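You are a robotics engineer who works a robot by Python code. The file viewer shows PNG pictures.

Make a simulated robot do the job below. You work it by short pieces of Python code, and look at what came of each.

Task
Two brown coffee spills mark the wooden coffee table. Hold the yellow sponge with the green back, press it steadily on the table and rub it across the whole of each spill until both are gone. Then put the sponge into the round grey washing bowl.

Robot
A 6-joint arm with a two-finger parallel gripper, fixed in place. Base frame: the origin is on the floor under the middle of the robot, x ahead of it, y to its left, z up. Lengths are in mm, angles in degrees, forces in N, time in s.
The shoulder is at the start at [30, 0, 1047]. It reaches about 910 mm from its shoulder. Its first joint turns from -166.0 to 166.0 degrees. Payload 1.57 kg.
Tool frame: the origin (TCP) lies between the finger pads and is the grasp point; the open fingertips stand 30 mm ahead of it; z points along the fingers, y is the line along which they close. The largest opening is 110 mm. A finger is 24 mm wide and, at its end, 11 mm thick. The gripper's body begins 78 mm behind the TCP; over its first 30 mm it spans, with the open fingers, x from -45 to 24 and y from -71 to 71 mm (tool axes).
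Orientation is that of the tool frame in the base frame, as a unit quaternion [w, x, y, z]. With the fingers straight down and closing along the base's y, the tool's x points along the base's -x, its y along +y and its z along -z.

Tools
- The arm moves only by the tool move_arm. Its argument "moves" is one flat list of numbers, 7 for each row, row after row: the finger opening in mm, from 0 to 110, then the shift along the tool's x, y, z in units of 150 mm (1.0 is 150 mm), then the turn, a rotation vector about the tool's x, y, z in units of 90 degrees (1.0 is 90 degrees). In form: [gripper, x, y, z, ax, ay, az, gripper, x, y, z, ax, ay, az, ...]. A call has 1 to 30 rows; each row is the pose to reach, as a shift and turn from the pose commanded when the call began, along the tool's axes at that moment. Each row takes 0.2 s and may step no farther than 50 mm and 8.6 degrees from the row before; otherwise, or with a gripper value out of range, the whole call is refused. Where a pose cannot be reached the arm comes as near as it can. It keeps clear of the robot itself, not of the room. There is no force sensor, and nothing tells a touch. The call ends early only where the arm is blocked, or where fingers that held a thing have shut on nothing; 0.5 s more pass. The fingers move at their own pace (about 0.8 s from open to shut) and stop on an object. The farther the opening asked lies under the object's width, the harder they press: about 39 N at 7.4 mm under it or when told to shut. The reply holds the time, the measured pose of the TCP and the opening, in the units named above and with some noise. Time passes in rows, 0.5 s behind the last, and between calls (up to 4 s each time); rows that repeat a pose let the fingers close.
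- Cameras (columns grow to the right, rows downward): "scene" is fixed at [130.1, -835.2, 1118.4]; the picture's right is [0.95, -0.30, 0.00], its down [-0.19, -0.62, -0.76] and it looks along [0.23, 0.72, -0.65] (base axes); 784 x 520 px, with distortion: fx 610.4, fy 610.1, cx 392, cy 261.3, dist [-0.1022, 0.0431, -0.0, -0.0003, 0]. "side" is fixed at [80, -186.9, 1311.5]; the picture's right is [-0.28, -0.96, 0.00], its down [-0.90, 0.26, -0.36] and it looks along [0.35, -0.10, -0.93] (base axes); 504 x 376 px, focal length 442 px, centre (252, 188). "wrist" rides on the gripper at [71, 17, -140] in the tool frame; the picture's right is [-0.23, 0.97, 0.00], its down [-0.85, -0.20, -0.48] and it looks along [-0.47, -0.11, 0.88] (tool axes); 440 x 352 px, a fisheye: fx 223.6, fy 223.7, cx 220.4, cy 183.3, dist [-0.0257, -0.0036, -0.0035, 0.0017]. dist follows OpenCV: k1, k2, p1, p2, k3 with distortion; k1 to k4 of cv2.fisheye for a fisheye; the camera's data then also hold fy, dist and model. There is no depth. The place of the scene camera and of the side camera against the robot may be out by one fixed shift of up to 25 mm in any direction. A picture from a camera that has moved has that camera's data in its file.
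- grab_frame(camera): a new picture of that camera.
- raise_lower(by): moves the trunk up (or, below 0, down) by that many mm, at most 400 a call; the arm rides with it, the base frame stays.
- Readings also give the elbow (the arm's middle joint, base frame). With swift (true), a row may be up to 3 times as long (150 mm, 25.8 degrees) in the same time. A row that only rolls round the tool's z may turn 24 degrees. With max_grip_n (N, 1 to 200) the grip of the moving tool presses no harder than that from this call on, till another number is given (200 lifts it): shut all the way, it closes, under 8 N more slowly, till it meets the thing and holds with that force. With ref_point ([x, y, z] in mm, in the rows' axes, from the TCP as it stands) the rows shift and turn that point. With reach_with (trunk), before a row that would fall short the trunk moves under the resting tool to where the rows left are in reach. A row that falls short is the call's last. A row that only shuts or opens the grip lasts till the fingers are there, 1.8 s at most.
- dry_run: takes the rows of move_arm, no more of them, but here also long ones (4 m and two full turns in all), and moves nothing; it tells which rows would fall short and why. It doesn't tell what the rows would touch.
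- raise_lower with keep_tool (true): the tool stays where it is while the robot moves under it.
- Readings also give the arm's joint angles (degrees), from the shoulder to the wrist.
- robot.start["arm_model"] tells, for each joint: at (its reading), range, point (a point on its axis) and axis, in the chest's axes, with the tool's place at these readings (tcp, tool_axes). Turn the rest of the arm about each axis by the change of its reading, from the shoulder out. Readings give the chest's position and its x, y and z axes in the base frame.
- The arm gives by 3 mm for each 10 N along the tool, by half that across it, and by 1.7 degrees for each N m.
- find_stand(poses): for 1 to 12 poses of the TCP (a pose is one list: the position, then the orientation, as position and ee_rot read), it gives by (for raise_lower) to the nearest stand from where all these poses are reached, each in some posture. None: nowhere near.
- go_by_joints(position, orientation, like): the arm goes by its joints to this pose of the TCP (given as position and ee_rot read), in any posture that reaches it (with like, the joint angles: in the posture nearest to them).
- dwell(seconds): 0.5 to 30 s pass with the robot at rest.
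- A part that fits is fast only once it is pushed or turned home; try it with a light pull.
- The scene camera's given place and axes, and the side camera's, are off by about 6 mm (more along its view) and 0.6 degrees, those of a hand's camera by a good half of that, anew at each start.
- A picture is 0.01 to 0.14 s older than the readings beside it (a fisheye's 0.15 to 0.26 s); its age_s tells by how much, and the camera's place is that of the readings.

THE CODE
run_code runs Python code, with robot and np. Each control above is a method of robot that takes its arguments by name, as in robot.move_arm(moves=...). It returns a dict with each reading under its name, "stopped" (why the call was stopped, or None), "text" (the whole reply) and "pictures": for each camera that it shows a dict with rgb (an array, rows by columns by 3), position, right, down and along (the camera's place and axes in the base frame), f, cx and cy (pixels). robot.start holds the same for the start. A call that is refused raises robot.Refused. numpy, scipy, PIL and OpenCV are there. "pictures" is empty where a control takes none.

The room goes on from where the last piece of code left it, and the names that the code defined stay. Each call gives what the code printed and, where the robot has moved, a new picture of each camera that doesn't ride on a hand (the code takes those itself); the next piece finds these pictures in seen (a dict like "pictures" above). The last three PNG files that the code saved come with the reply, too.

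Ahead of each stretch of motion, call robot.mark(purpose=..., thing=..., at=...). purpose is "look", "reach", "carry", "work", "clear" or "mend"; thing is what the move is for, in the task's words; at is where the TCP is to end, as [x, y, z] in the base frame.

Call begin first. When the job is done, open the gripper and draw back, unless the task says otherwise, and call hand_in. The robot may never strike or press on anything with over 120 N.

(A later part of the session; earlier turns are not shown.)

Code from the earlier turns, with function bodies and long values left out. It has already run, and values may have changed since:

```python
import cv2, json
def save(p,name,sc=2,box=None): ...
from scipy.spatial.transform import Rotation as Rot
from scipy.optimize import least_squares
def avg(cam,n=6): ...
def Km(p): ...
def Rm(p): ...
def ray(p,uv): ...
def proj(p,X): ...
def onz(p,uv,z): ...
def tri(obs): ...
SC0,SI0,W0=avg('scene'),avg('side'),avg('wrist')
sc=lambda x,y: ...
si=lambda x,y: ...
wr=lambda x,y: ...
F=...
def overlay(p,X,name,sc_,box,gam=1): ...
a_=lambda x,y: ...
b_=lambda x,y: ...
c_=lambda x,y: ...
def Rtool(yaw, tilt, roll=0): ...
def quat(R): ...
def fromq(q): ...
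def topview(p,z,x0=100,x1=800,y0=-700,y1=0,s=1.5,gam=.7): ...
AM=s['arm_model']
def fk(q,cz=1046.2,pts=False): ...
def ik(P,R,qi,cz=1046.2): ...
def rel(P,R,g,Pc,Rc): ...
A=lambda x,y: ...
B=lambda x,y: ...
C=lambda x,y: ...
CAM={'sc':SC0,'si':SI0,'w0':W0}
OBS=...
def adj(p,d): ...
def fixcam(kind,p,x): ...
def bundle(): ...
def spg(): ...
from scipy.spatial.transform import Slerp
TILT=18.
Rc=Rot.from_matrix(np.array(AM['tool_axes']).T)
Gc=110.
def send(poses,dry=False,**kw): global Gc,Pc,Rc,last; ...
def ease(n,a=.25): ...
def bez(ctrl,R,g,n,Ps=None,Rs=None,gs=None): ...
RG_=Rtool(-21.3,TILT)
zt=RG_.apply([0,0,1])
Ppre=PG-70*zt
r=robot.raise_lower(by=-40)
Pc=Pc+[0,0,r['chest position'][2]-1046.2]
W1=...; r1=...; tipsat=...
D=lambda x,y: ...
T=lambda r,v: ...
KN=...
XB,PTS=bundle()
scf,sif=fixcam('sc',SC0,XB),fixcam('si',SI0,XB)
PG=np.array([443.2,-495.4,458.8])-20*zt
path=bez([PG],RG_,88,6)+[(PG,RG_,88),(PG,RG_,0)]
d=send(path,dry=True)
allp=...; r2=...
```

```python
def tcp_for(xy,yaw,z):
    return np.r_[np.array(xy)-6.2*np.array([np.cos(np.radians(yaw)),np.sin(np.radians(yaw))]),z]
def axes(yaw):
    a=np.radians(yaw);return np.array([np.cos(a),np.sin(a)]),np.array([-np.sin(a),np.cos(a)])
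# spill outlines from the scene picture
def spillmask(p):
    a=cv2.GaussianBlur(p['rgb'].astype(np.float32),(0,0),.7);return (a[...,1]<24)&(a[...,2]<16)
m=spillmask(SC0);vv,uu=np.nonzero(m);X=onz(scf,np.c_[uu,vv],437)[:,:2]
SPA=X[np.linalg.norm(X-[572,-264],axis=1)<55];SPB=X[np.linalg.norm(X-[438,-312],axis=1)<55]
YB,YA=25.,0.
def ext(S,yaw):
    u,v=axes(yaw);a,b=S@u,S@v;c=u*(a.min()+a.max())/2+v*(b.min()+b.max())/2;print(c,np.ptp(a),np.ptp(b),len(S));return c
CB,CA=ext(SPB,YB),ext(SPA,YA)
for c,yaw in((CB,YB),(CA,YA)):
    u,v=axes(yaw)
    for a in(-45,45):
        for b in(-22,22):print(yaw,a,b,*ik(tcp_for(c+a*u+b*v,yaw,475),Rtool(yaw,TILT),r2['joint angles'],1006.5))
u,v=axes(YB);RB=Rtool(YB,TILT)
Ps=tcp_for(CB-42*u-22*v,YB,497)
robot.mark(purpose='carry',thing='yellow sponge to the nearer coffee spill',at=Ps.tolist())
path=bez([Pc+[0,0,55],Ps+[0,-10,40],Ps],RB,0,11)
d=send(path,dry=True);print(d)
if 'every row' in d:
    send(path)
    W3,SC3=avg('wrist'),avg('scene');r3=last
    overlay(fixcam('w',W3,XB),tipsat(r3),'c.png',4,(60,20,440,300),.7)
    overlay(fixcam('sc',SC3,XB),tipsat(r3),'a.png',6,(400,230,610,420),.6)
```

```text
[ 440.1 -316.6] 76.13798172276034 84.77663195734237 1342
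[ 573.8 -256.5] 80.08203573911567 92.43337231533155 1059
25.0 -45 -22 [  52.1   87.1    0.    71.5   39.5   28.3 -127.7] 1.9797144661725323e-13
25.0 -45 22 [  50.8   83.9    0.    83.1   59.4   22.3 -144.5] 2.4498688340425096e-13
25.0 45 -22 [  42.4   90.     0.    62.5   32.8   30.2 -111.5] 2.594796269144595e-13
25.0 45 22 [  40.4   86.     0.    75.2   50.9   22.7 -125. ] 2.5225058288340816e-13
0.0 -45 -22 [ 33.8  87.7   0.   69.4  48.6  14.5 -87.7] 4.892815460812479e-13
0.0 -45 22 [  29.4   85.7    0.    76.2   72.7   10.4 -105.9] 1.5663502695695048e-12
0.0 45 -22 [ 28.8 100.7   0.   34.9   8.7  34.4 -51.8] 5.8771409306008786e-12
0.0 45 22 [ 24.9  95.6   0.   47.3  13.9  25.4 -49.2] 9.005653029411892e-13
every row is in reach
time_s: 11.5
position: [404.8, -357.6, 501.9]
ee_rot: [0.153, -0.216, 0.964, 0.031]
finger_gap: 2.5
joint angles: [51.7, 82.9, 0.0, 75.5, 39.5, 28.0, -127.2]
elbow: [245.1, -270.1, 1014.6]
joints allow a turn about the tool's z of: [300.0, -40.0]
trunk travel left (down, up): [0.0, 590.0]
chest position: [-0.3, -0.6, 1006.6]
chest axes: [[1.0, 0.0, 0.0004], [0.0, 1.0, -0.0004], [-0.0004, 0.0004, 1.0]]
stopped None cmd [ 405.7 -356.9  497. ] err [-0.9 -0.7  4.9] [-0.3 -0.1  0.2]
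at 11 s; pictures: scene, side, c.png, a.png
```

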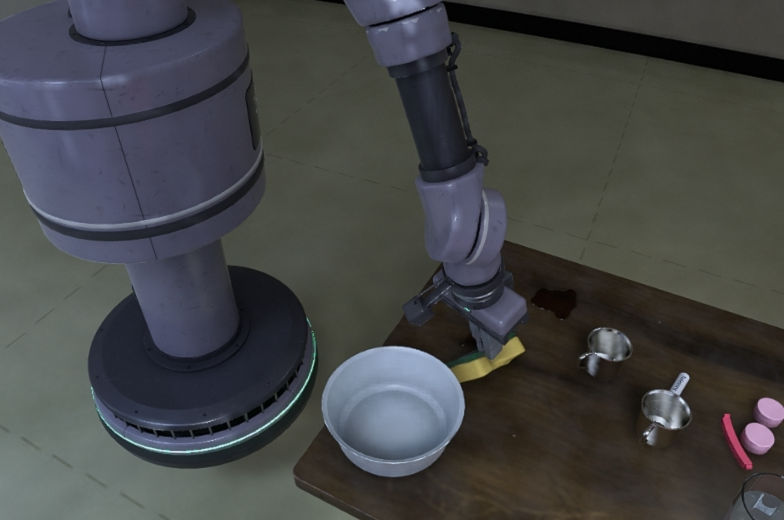

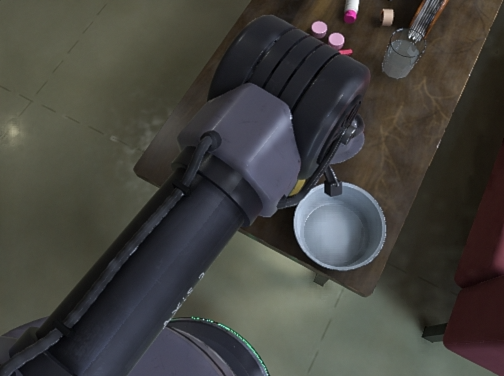

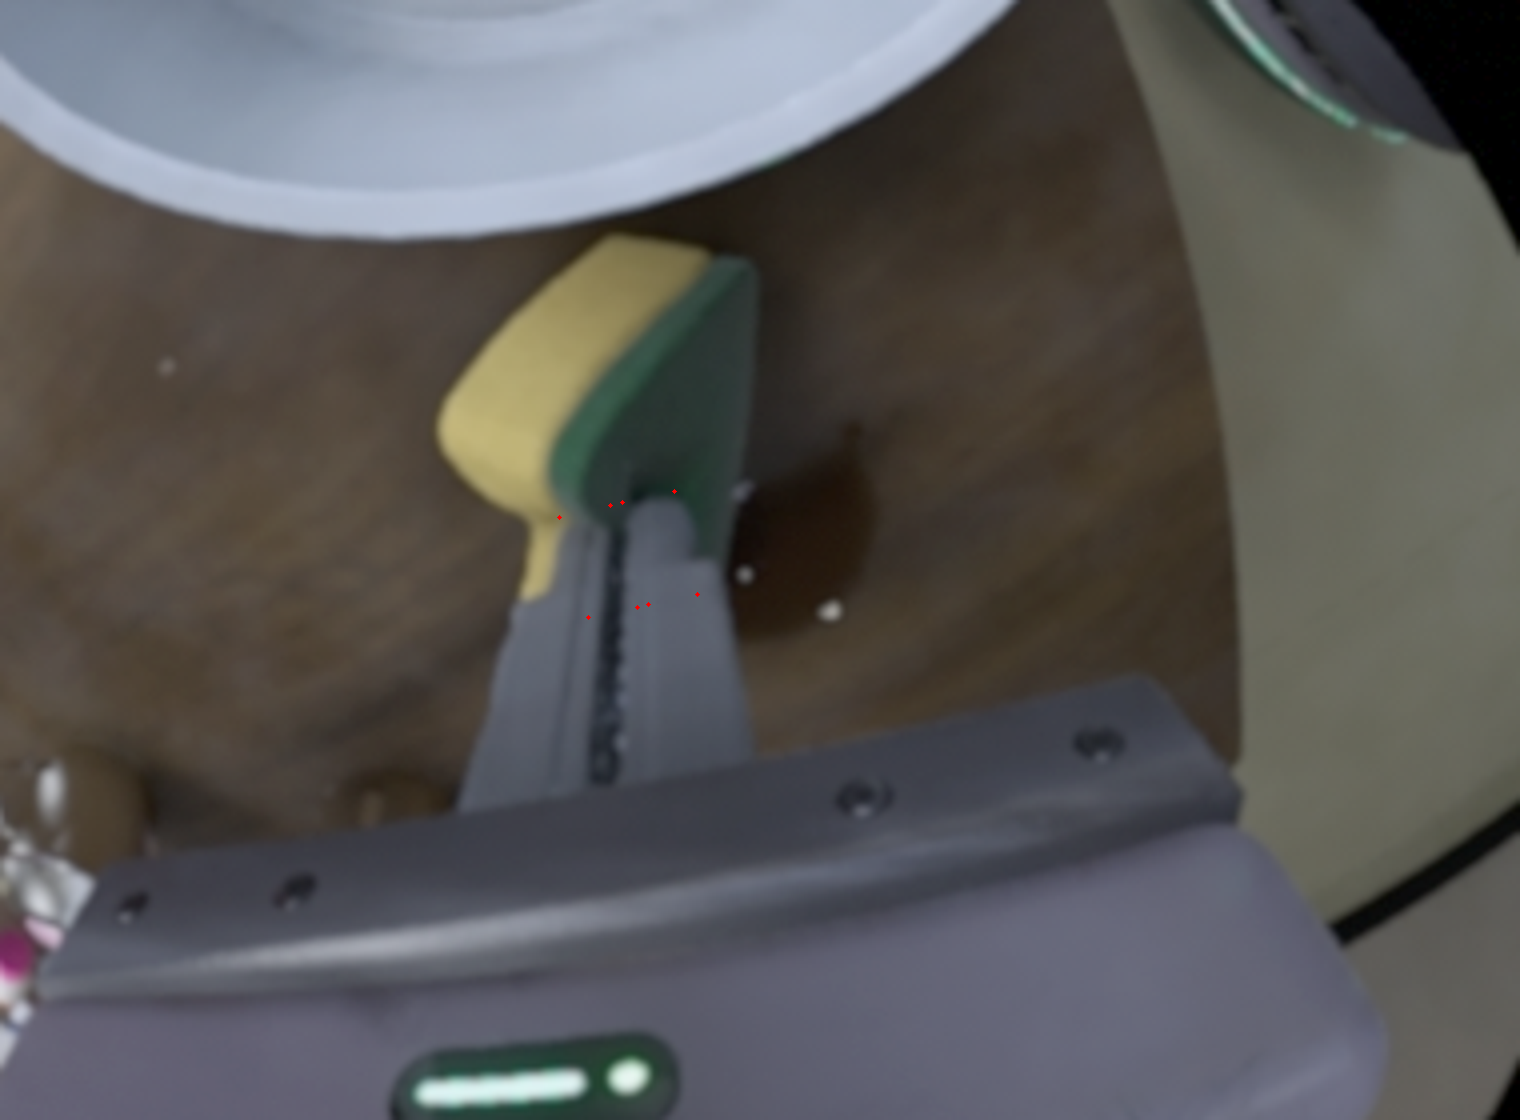

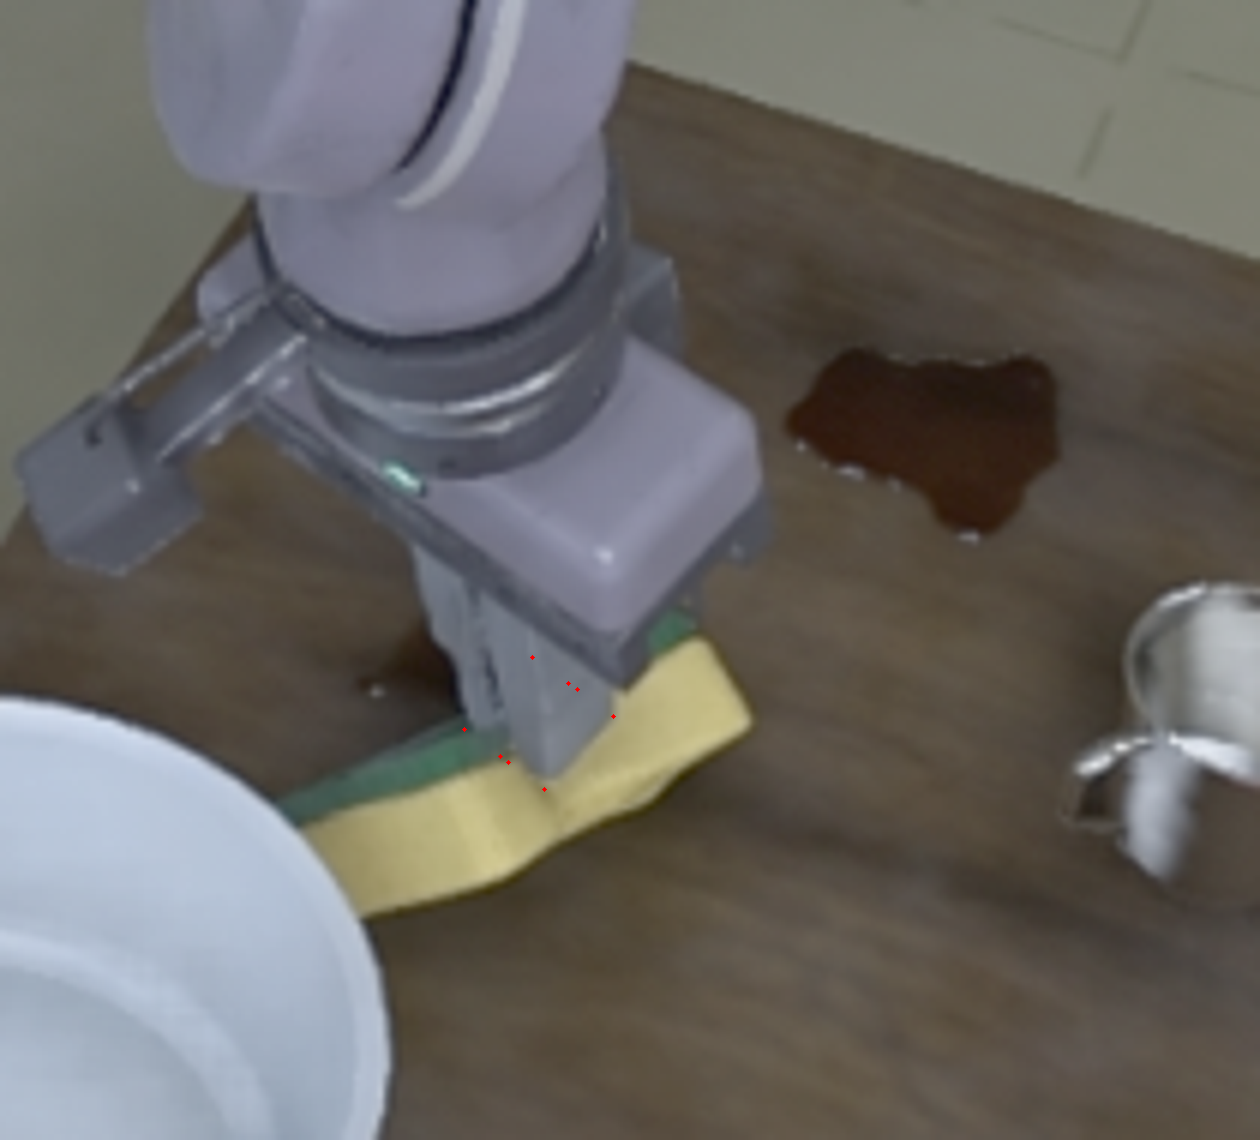

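```python
E=lambda x,y:np.array([400+x/6-.5,230+y/6-.5])
w3=fixcam('w',W3,XB)
ob=[(w3,D(615,230),[-47,32,-15]),(w3,D(760,255),[-47,32,15]),(w3,D(548,462),[-47,-32,15]),(w3,D(430,412),[-47,-32,-15]),
(scf,E(757,722),[47,-32,-15]),(scf,E(690,608),[47,-32,15]),(scf,E(512,882),[-47,-32,-15]),(scf,E(440,745),[-47,-32,15])]
def f(x):
    R=Rot.from_euler('ZYX',x[3:],degrees=True)
    return np.concatenate([proj(c,x[:3]+R.apply(P))[0]-u for c,u,P in ob])
r=least_squares(f,[410,-345,470,25,0,-50]);print(r.x,r.fun)
R=Rot.from_euler('ZYX',r.x[3:],degrees=True)
for P in [[a,b,c] for a in(-47,47) for b in(-32,32) for c in(-15,15)]:print(P,r.x[:3]+R.apply(P))
print(onz(w3,D(615,232),437),T(r3,[0,0,30]))
SI3=avg('side')
overlay(SI3,None,'b.png',7,(260,140,400,280),.6)
d=np.abs(SC3['rgb'].astype(int)-SC0['rgb']).clip(0,63)*4
save(d.astype(np.uint8),'d.png',2.5,(280,200,784,520))
```

```text
[ 408.3 -351.1  456.2   24.4   11.1  -49.9] [ 2.8 -0.  -3.  -0.1  1.   0.7 -0.9  1.9 -1.2  0.2  1.1 -0.3 -3.1  0.3
 -0.6  2.2]
[-47, -32, -15] [ 382.2 -398.2  479.9]
[-47, -32, 15] [ 376.1 -375.8  498.8]
[-47, 32, -15] [ 356.5 -364.6  431.8]
[-47, 32, 15] [ 350.4 -342.2  450.8]
[47, -32, -15] [ 466.2 -360.1  461.7]
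[47, -32, 15] [ 460.1 -337.7  480.7]
[47, 32, -15] [ 440.5 -326.5  413.7]
[47, 32, 15] [ 434.4 -304.1  432.6]
[[ 355.7 -367.4  437. ]] [ 413.2 -353.8  473.4]
at 11 s; pictures: b.png, d.png
```

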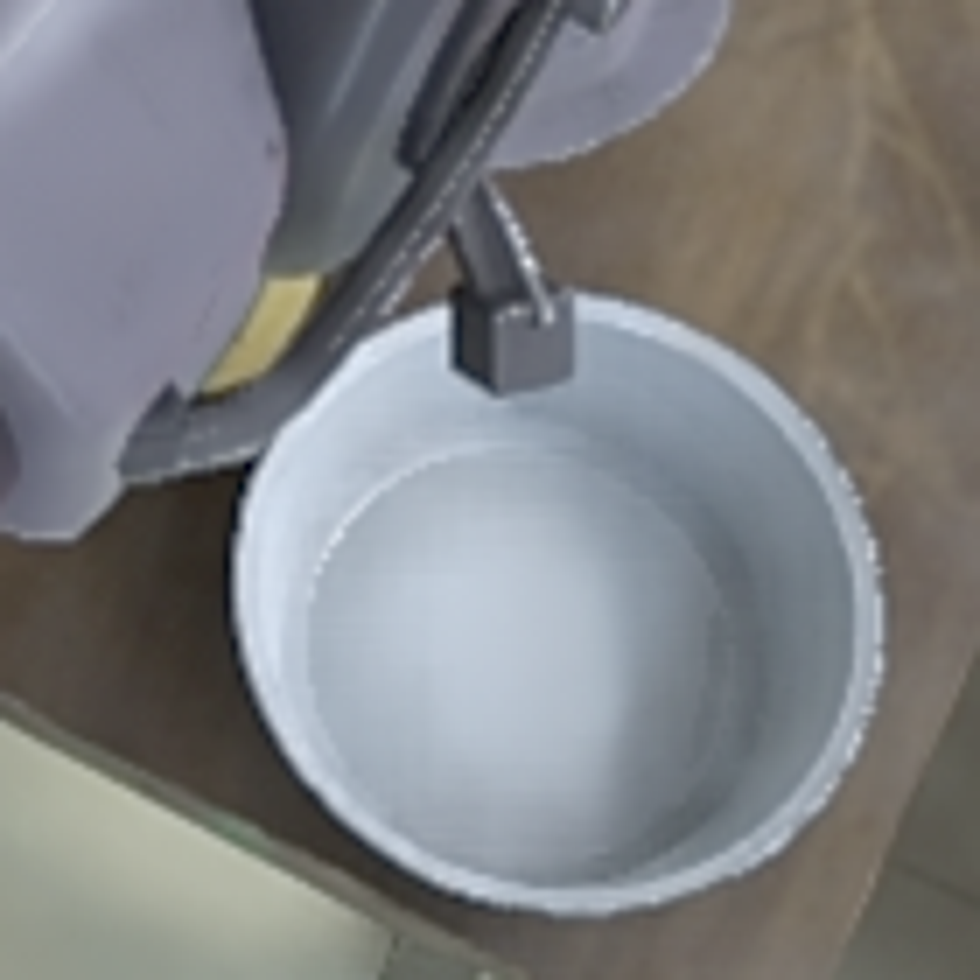

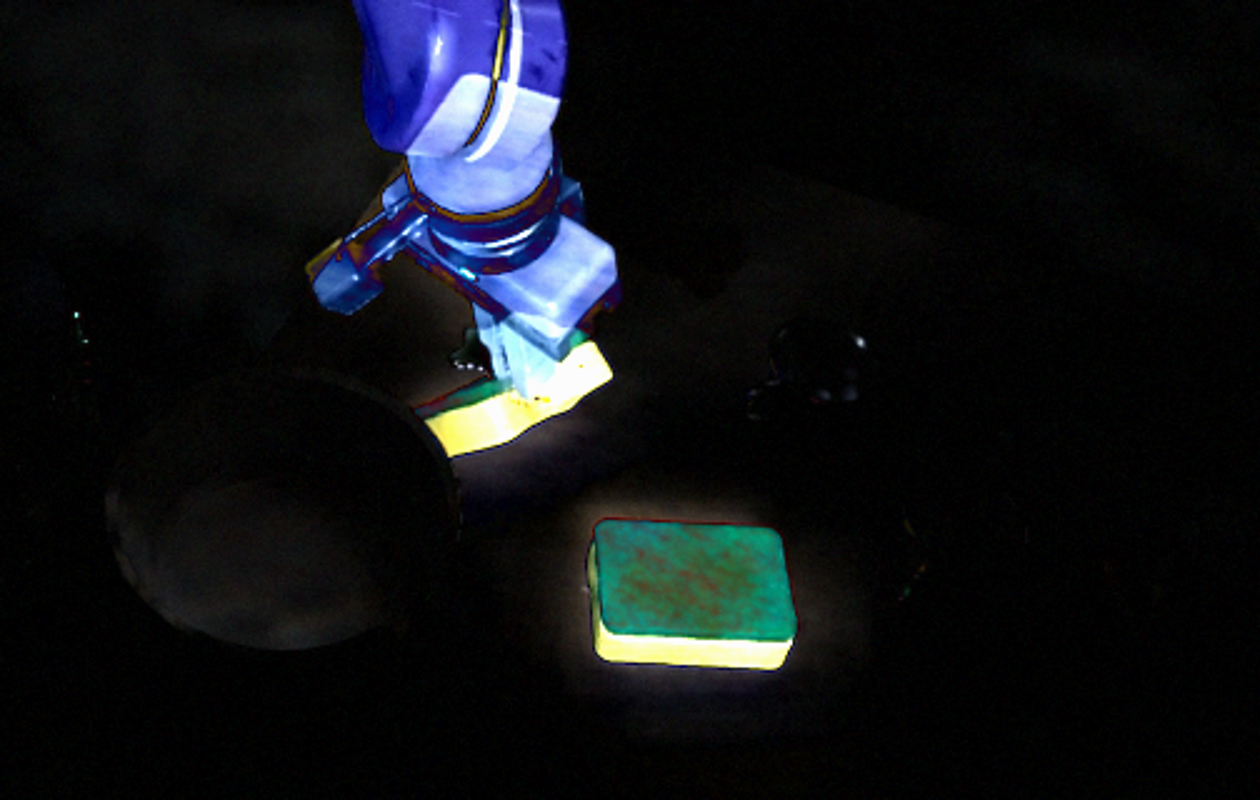

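```python
u3,v3=np.r_[u,0],np.r_[v,0]
Pm=Pc+12*u3-28*v3+[0,0,-1]
robot.mark(purpose='mend',thing='yellow sponge: lay it flat to grip it anew',at=Pm.tolist())
path=bez([Pm],RB,0,4)+[(Pm,RB,100)]
send(path)
W4,SC4=avg('wrist'),avg('scene');r4=last
overlay(fixcam('w',W4,XB),tipsat(r4),'c.png',4,(60,20,440,300),.7)
overlay(fixcam('sc',SC4,XB),tipsat(r4),'a.png',6,(400,230,610,440),.6)
```

```text
time_s: 13.5
position: [426.8, -377.8, 496.5]
ee_rot: [0.153, -0.213, 0.964, 0.035]
finger_gap: 100.0
joint angles: [51.2, 86.7, 0.0, 65.3, 29.4, 33.9, -118.5]
elbow: [249.1, -269.7, 989.7]
joints allow a turn about the tool's z of: [290.0, -50.0]
trunk travel left (down, up): [0.0, 590.0]
chest position: [0.1, -0.9, 1006.5]
chest axes: [[1.0, 0.0, 0.0], [0.0, 1.0, 0.0], [0.0, 0.0, 1.0]]
stopped None cmd [ 428.4 -377.2  496. ] err [-1.6 -0.6  0.5] [ 0.1 -0.  -0.1]
at 14 s; pictures: scene, side, c.png, a.png
```

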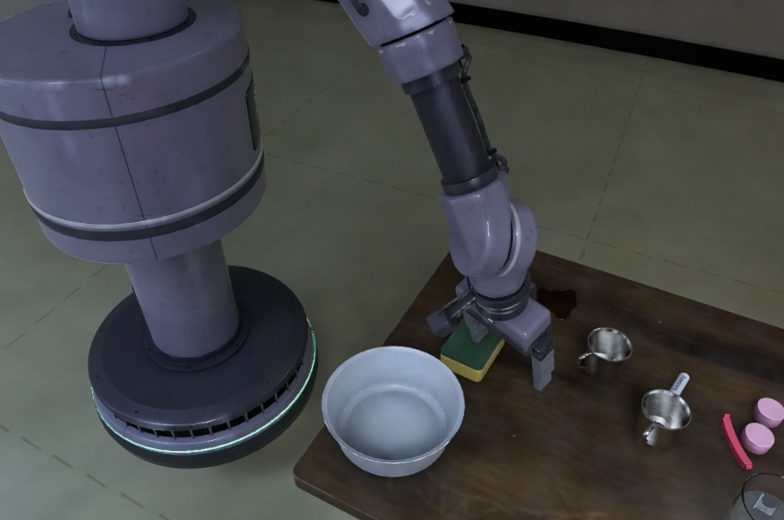

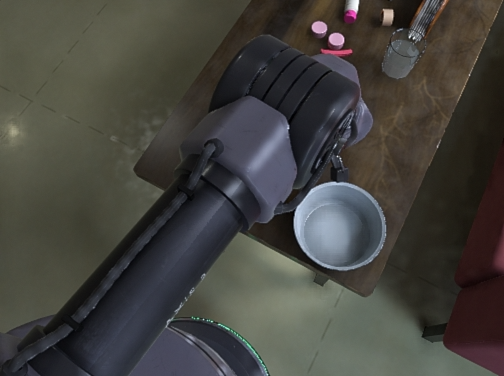

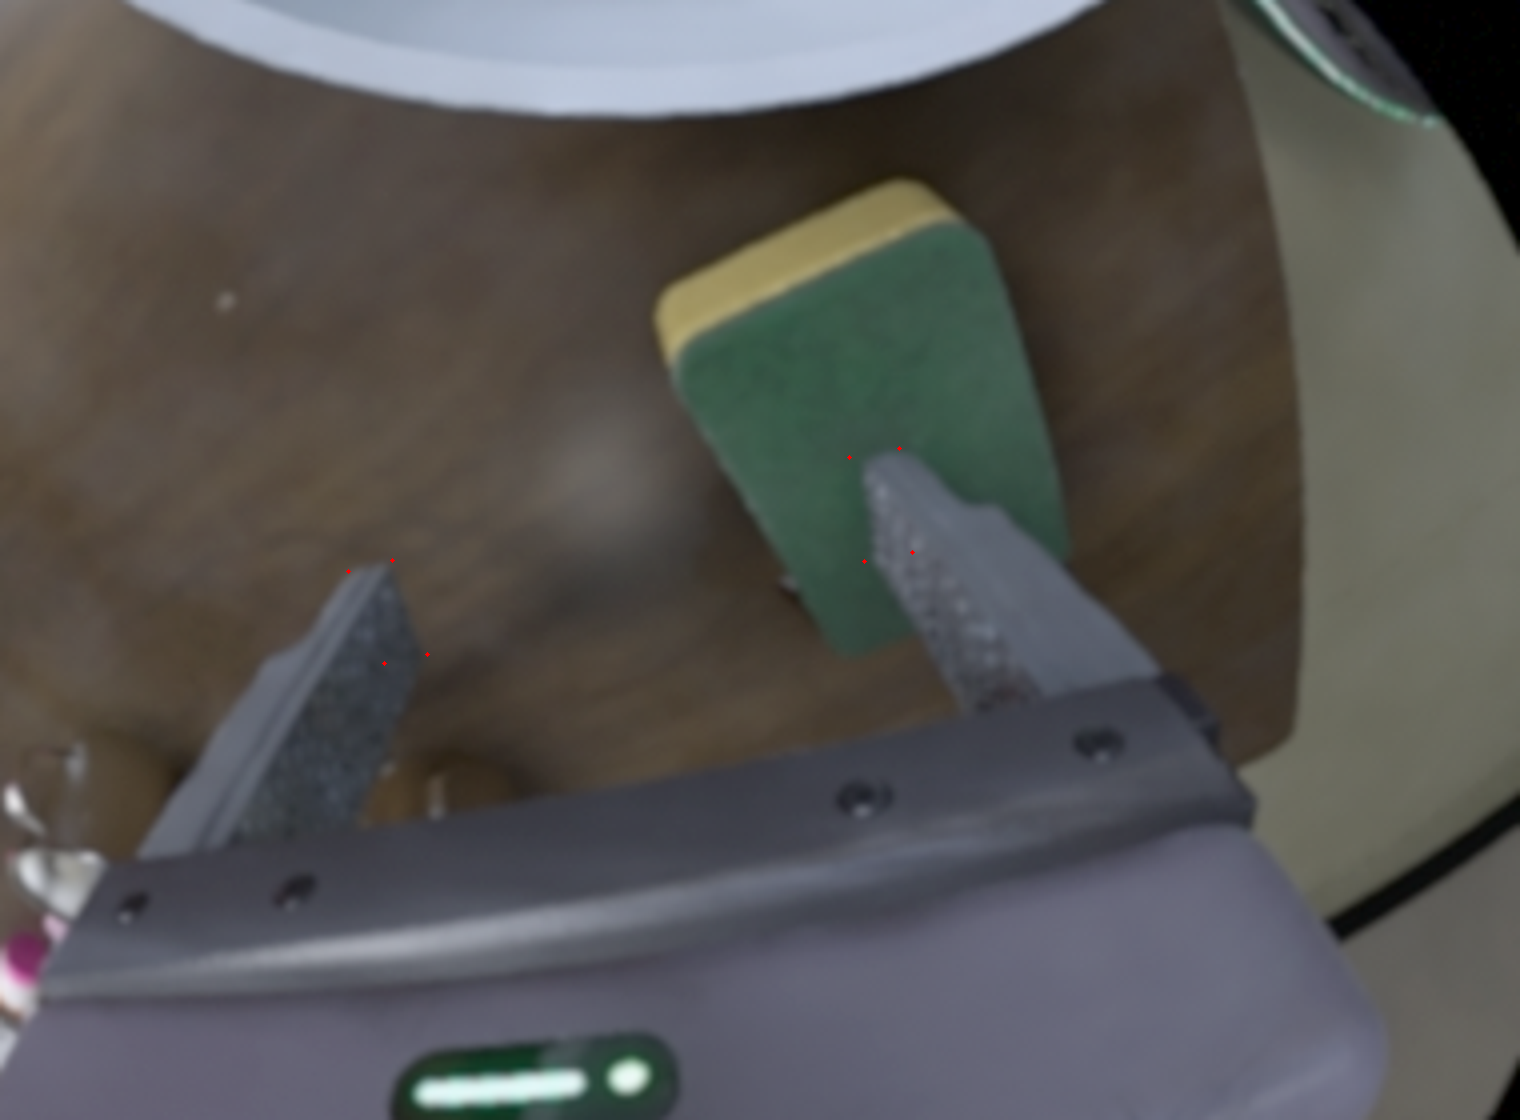

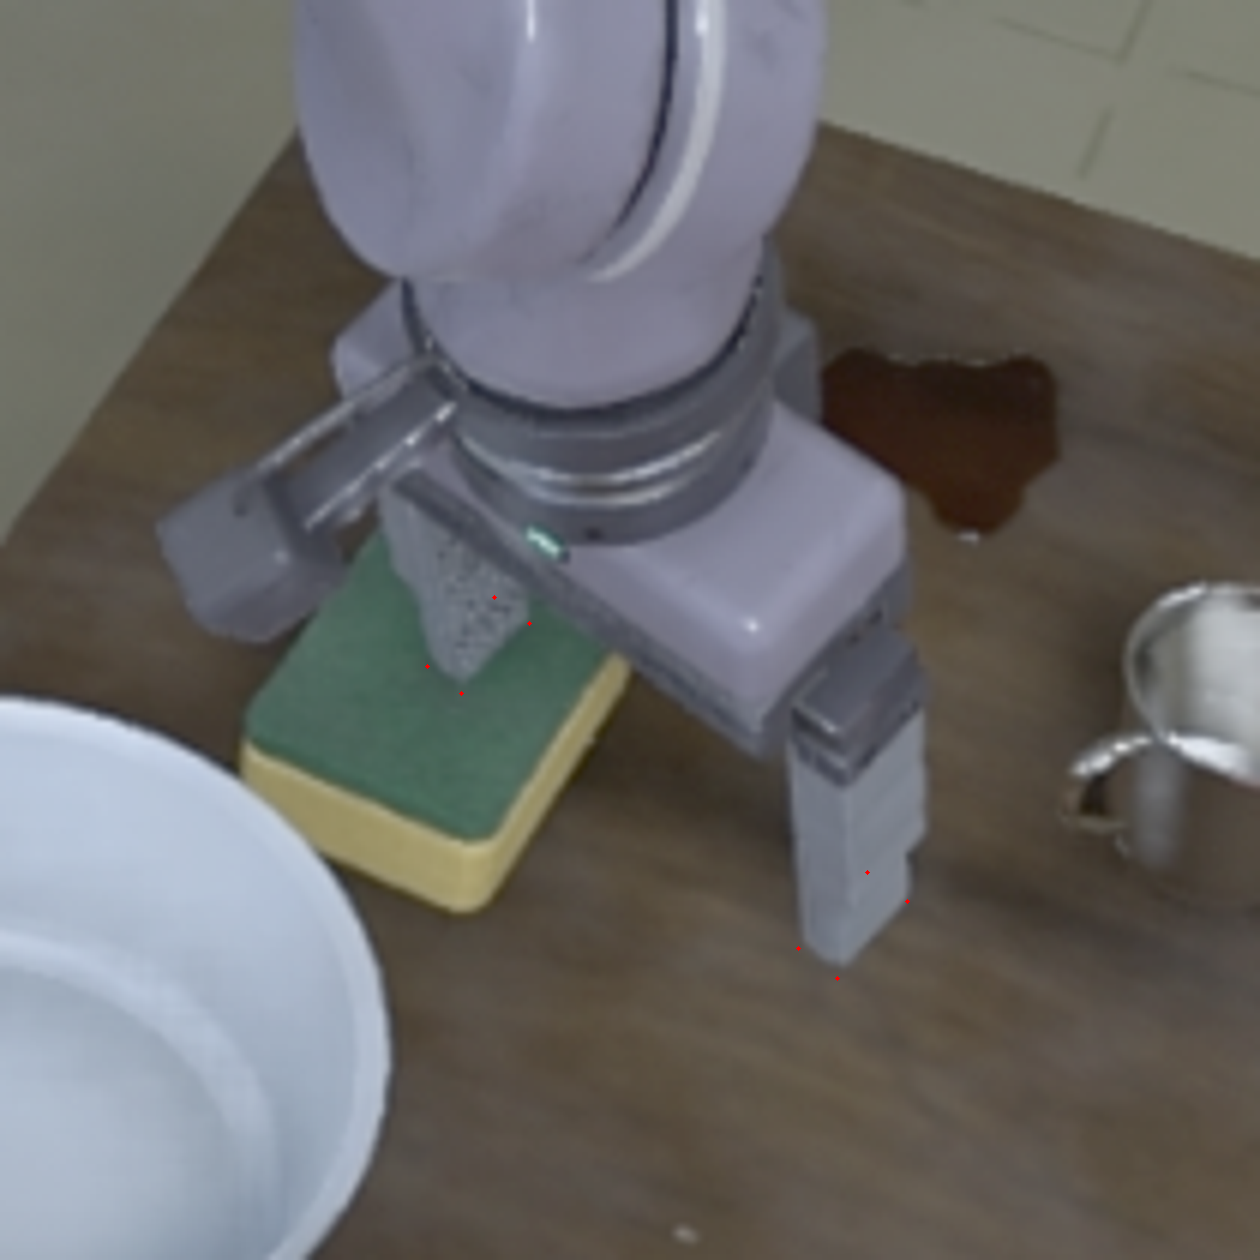

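```python
w4=fixcam('w',W4,XB)
# points on the straight edges of the green top
ed={'near':[(w4,D(715,330)),(w4,D(925,229)),(scf,E(275,757)),(scf,E(440,832))],
'right':[(w4,D(700,425)),(w4,D(815,620)),(scf,E(510,805)),(scf,E(605,660))],
'left':[(w4,D(1003,285)),(w4,D(1065,510)),(scf,E(265,688)),(scf,E(372,547))],
'far':[(w4,D(875,652)),(w4,D(912,637))]}
EP={k:np.array([onz(c,u_,467.5)[0,:2] for c,u_ in v_]) for k,v_ in ed.items()}
def f(x):
    a,b=axes(x[2]);c=x[:2]
    return np.r_[(EP['near']-c)@a+47.5,(EP['far']-c)@a-47.5,(EP['left']-c)@b-32.6,(EP['right']-c)@b+32.6]
r=least_squares(f,[410,-330,30]);print(r.x,r.fun);SP2=r.x
R2=Rtool(SP2[2],TILT);PG2=tcp_for(SP2[:2],SP2[2],475.5)
print(PG2,ik(PG2,R2,r4['joint angles'],1006.5))
```

```text
[ 403.2 -323.    41.9] [-0.3 -0.9 -1.4 -1.7  2.   2.3  1.7  1.1 -1.5 -3.   1.8  1.  -0.1 -1.1]
[ 398.6 -327.1  475.5] (array([  50.5,   86.5,    0. ,   73. ,   33.8,   31.9, -139.1]), np.float64(3.457931994391272e-13))
at 14 s; pictures: none, as the robot has not moved
```

```python
PG2=tcp_for(SP2[:2]+[.8,.5],SP2[2],475.)
robot.mark(purpose='mend',thing='yellow sponge: grip it anew with a moderate squeeze',at=PG2.tolist())
path=bez([Pc+[0,0,25],PG2+[0,0,60],PG2+[0,0,35],PG2],R2,94,9)+[(PG2,R2,45)]
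d=send(path,dry=True);print(d)
if 'every row' in d:
    send(path)
    W5,SC5=avg('wrist'),avg('scene');r5=last
    overlay(fixcam('w',W5,XB),tipsat(r5),'c.png',4,(60,20,440,300),.7)
    overlay(fixcam('sc',SC5,XB),tipsat(r5),'a.png',6,(380,230,590,420),.6)
```

```text
every row is in reach
time_s: 16.5
position: [398.7, -327.8, 476.2]
ee_rot: [0.146, -0.352, 0.923, 0.057]
finger_gap: 46.3
joint angles: [50.3, 86.6, 0.0, 72.9, 33.6, 32.0, -138.7]
elbow: [249.8, -266.2, 988.9]
joints allow a turn about the tool's z of: [310.0, -30.0]
trunk travel left (down, up): [0.0, 590.0]
chest position: [0.0, -0.9, 1006.6]
chest axes: [[1.0, 0.0, 0.0001], [0.0, 1.0, 0.0], [-0.0001, 0.0, 1.0]]
stopped None cmd [ 399.4 -326.6  475. ] err [-0.7 -1.2  1.2] [ 0.1  0.1 -0.1]
at 17 s; pictures: scene, side, c.png, a.png
```

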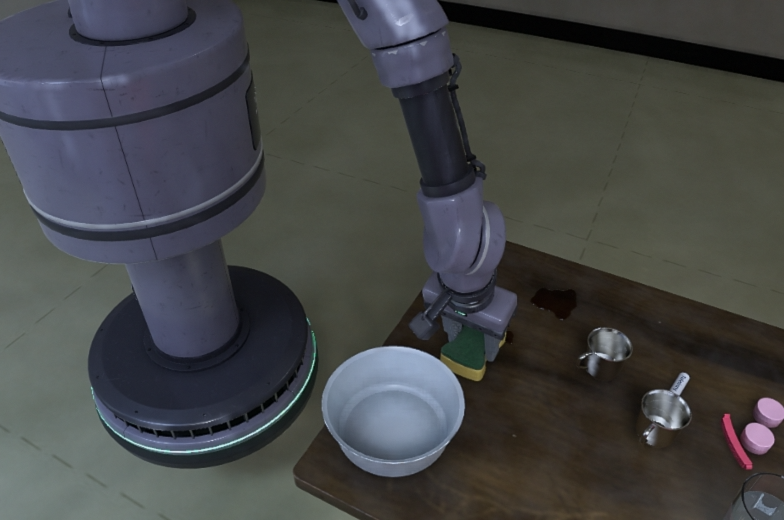

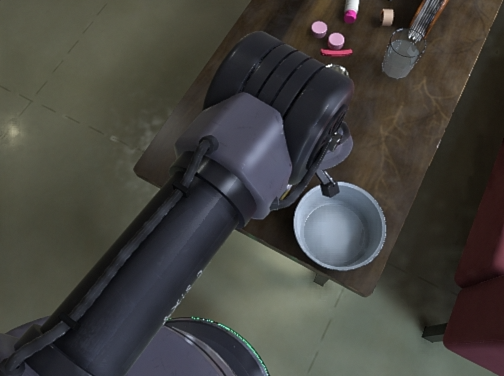

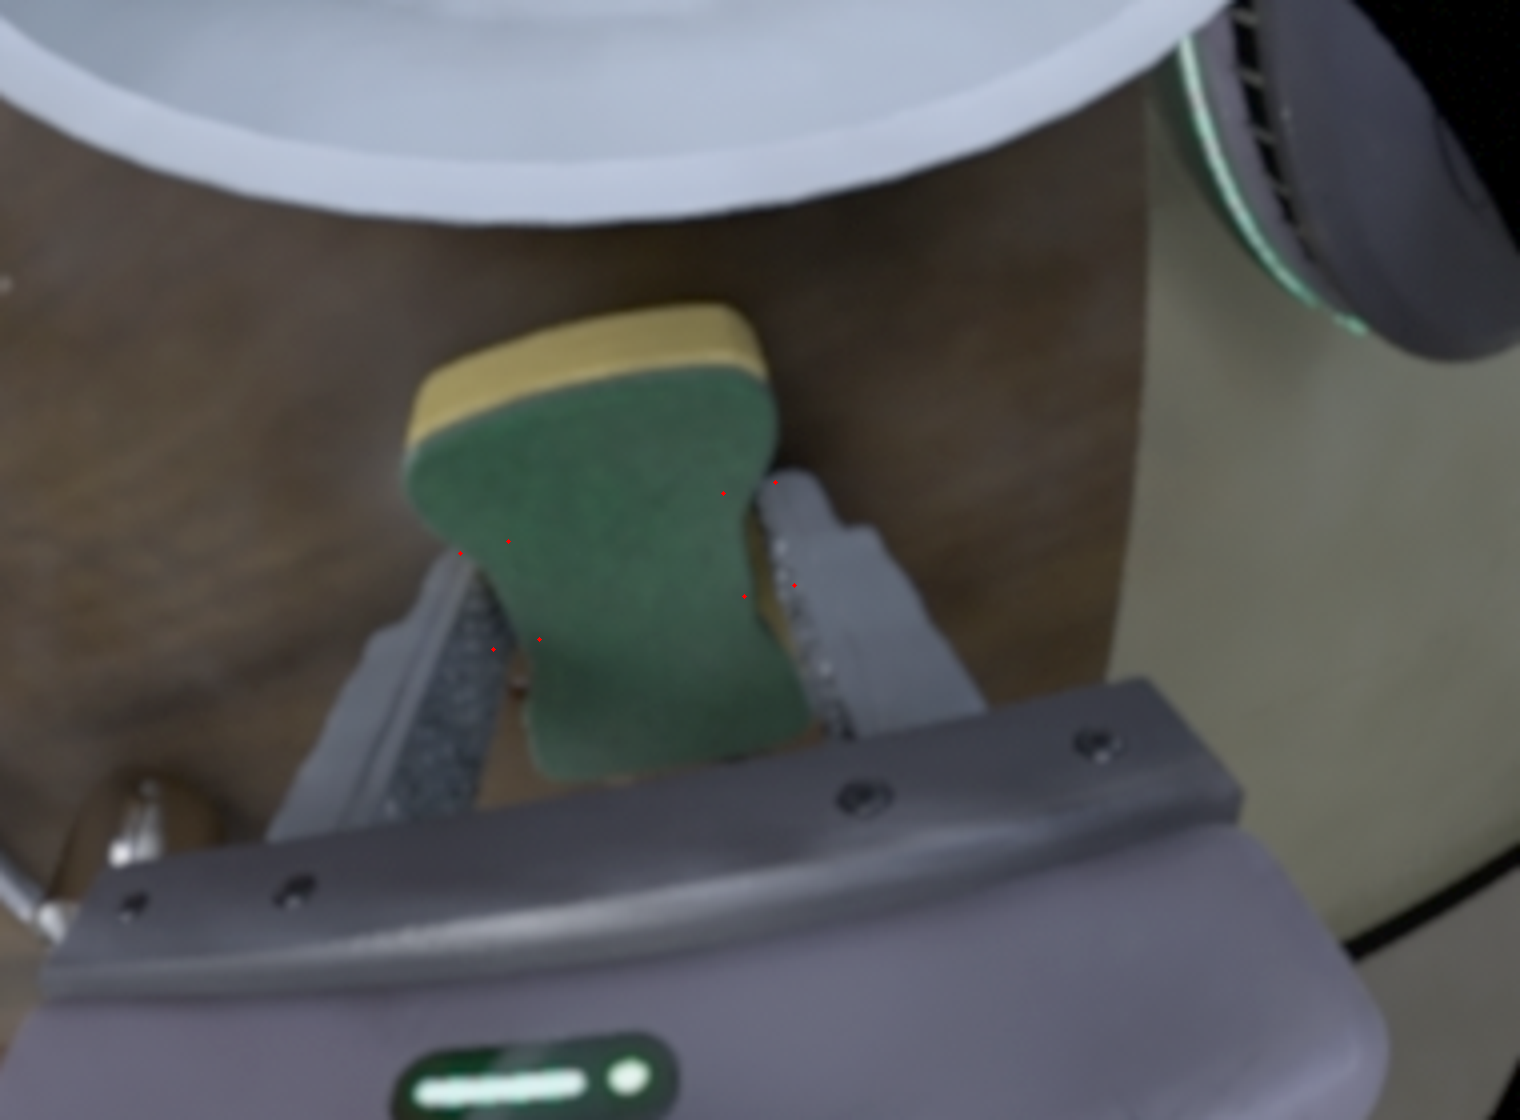

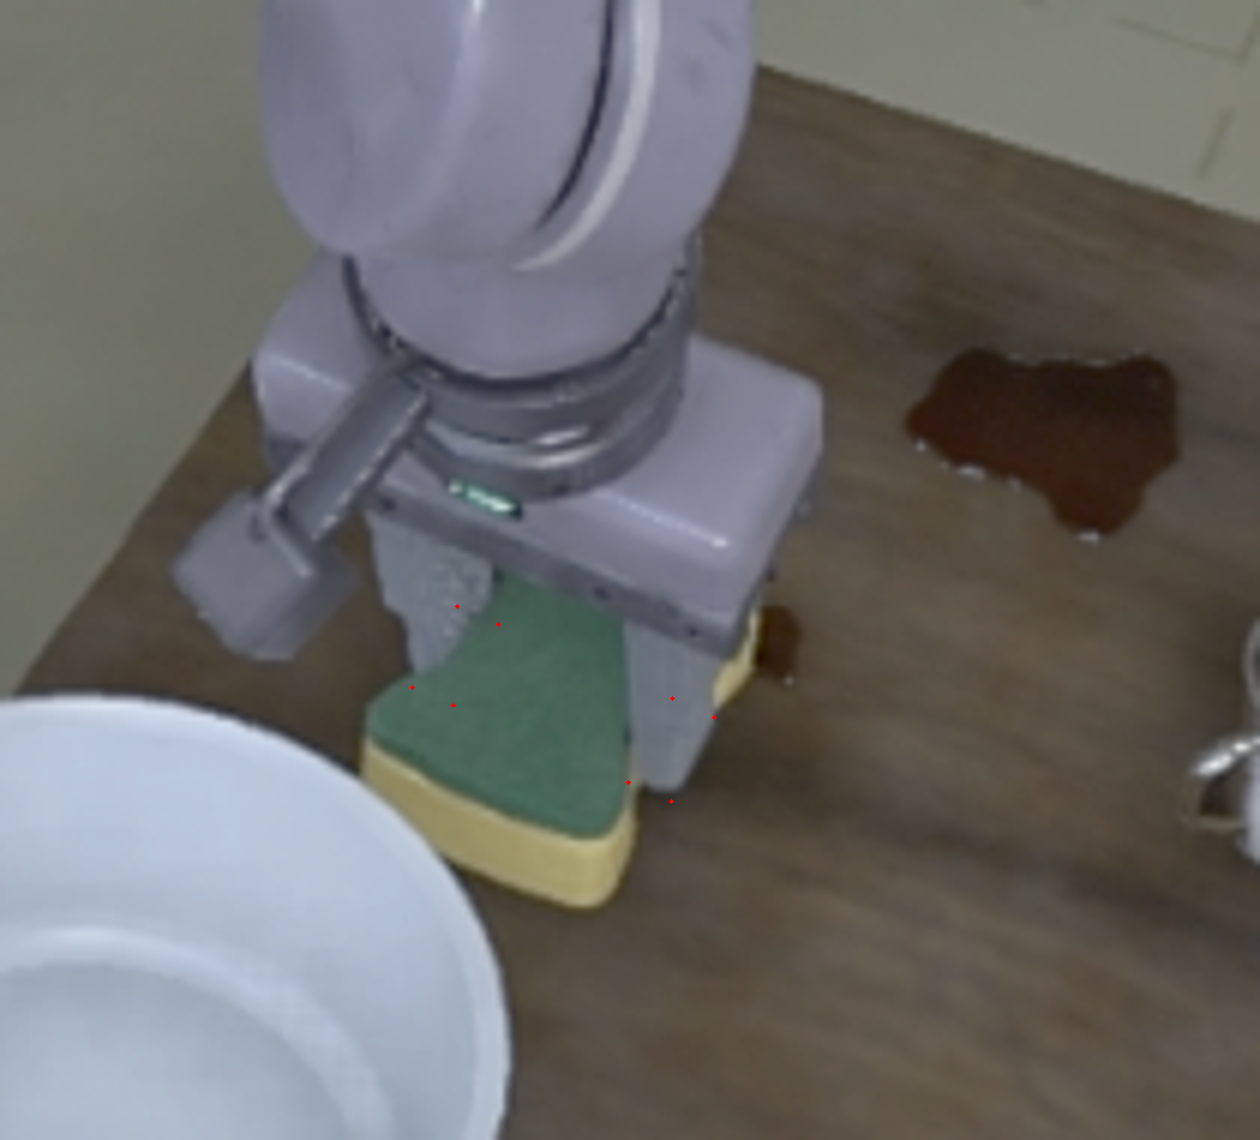

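```python
YB=float(SP2[2]);RB=R2;u,v=axes(YB)
CB=ext(np.array([PTS['B%d'%i][:2] for i in range(1,7)]),YB)
ZW=471.;G=45
Pe=tcp_for(CB+55*u+20*v,YB,ZW)
robot.mark(purpose='work',thing='rub the nearer coffee spill with the sponge',at=Pe.tolist())
Pd=np.r_[Pc[:2],ZW]
path=[(Pd,RB,G)]+bez([tcp_for(CB-15*u+22*v,YB,ZW),Pe],RB,G,7,Ps=Pd)
d=send(path,dry=True);print(d)
def look(box=(400,220,610,410)):
    global Wl,SCl
    Wl,SCl=avg('wrist'),avg('scene')
    overlay(fixcam('w',Wl,XB),None,'c.png',3,(0,0,440,300),.7)
    overlay(fixcam('sc',SCl,XB),None,'a.png',6,box,.6)
if 'every row' in d:
    send(path);look()
```

```text
[ 437.9 -312.8] 71.09060674759777 79.32451452847545 6
every row is in reach
time_s: 18.6
position: [460.4, -266.4, 472.9]
ee_rot: [0.145, -0.352, 0.923, 0.057]
finger_gap: 46.4
joint angles: [40.2, 87.0, 0.0, 72.5, 38.7, 29.0, -132.0]
elbow: [289.2, -219.3, 986.6]
joints allow a turn about the tool's z of: [300.0, -40.0]
trunk travel left (down, up): [0.0, 590.0]
chest position: [-0.1, -0.9, 1006.5]
chest axes: [[1.0, 0.0, 0.0002], [0.0, 1.0, 0.0], [-0.0002, 0.0, 1.0]]
stopped None cmd [ 460.9 -265.3  471. ] err [-0.5 -1.1  1.9] [ 0.1  0.2 -0.1]
at 19 s; pictures: scene, side, c.png, a.png
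```

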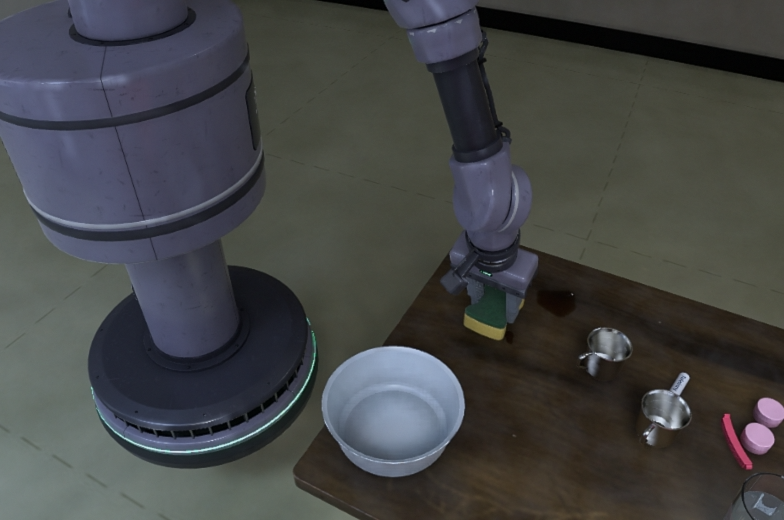

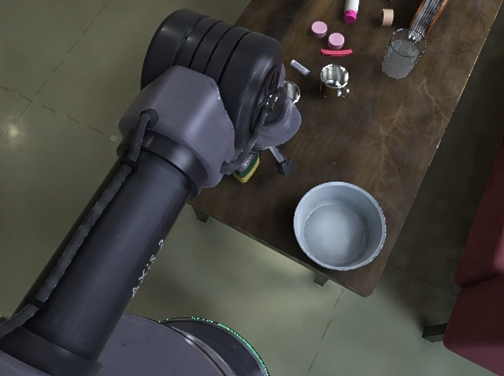

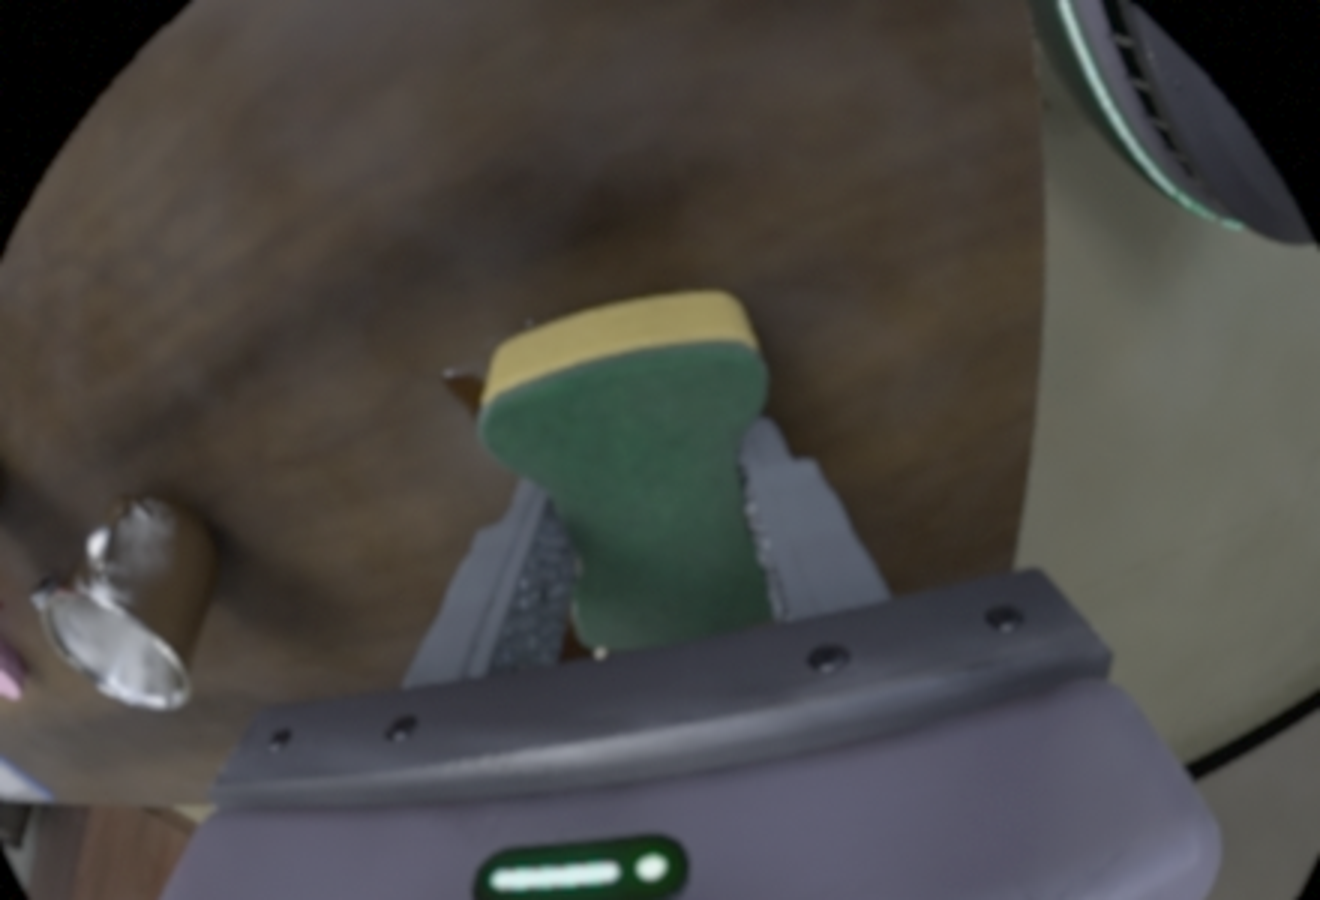

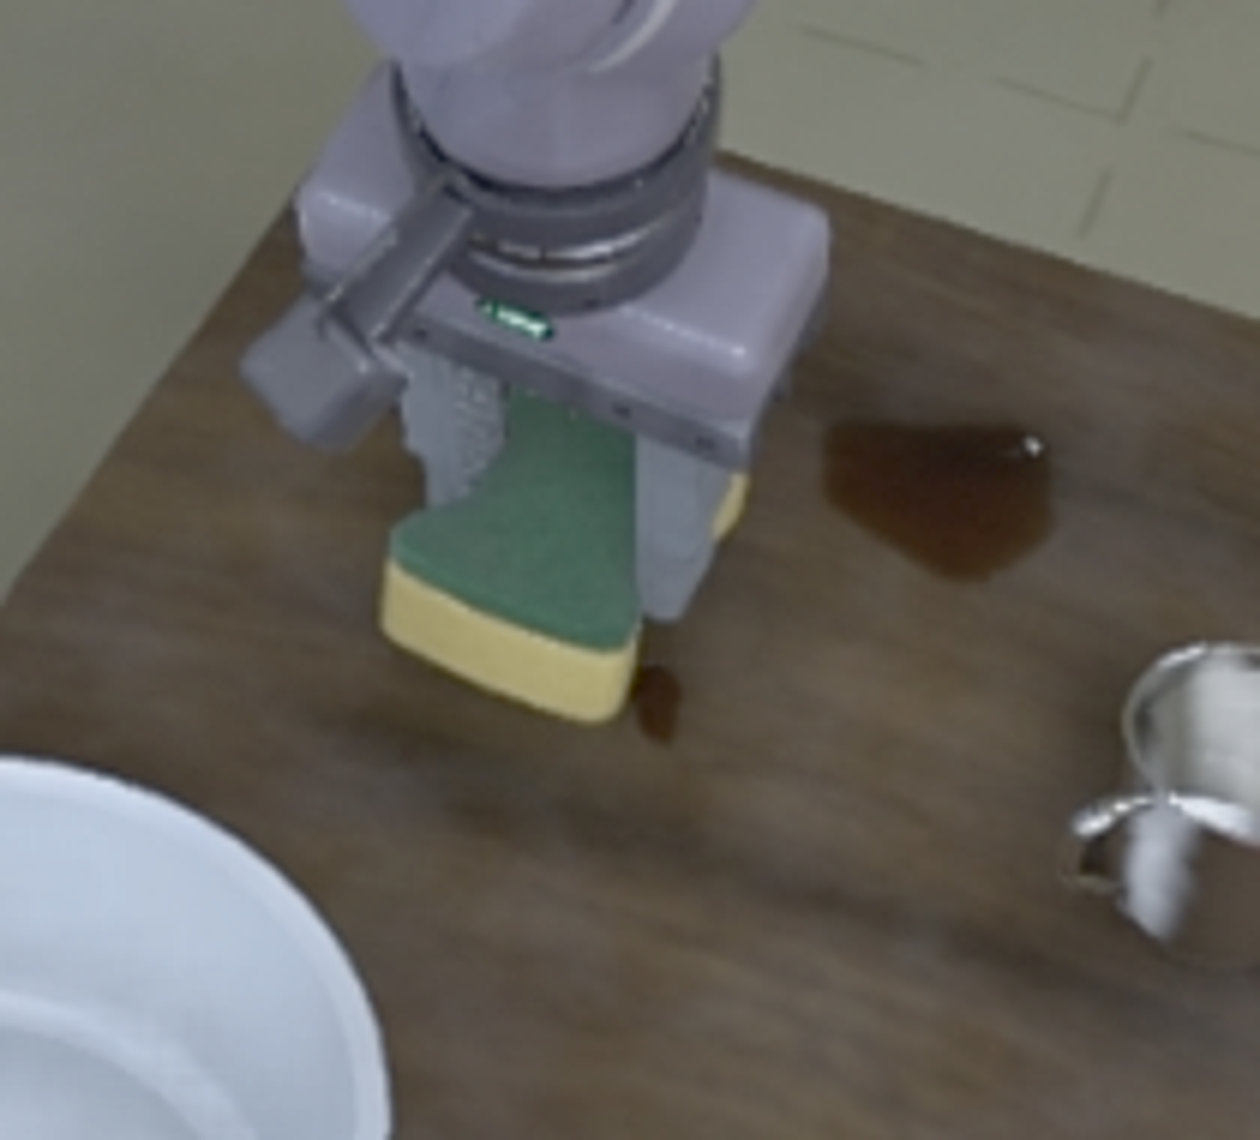

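```python
def rub(C,yaw,uv,z,step=16,first=None):
    a,b=axes(yaw);R=Rtool(yaw,TILT)
    W=np.array([Pc if first is None else first]+[tcp_for(C+p*a+q*b,yaw,z) for p,q in uv])
    for _ in range(3): # round the corners
        N=[W[0]]
        for i in range(1,len(W)-1):
            for j in(i-1,i+1):
                dd=W[j]-W[i];L=np.linalg.norm(dd);N.append(W[i]+dd/L*min(L/4,8))
        W=np.array(N+[W[-1]])
    L=np.r_[0,np.cumsum(np.linalg.norm(np.diff(W,axis=0),axis=1))]
    n=int(np.ceil(L[-1]/step))+1
    return [(np.array([np.interp(t*L[-1],L,W[:,j]) for j in range(3)]),R,G) for t in ease(n,1./n)]
path=rub(CB,YB,[(50,-23),(-42,-23),(-42,3),(62,0)],ZW)
robot.mark(purpose='work',thing='rub the nearer coffee spill with the sponge',at=path[-1][0].tolist())
d=send(path,dry=True);print(len(path),d)
if 'every row' in d:
    send(path);look()
```

```text
17 every row is in reach
time_s: 22.3
position: [478.3, -276.7, 472.7]
ee_rot: [0.145, -0.352, 0.923, 0.056]
finger_gap: 46.4
joint angles: [39.7, 88.9, 0.0, 66.3, 31.9, 32.5, -126.0]
elbow: [294.8, -219.0, 976.9]
joints allow a turn about the tool's z of: [300.0, -40.0]
trunk travel left (down, up): [0.0, 590.0]
chest position: [-0.1, -0.8, 1006.5]
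chest axes: [[1.0, 0.0, 0.0002], [0.0, 1.0, -0.0001], [-0.0002, 0.0001, 1.0]]
stopped None cmd [ 479.4 -275.5  471. ] err [-1.1 -1.2  1.7] [-0.   0.1 -0.1]
at 22 s; pictures: scene, side, c.png, a.png
```

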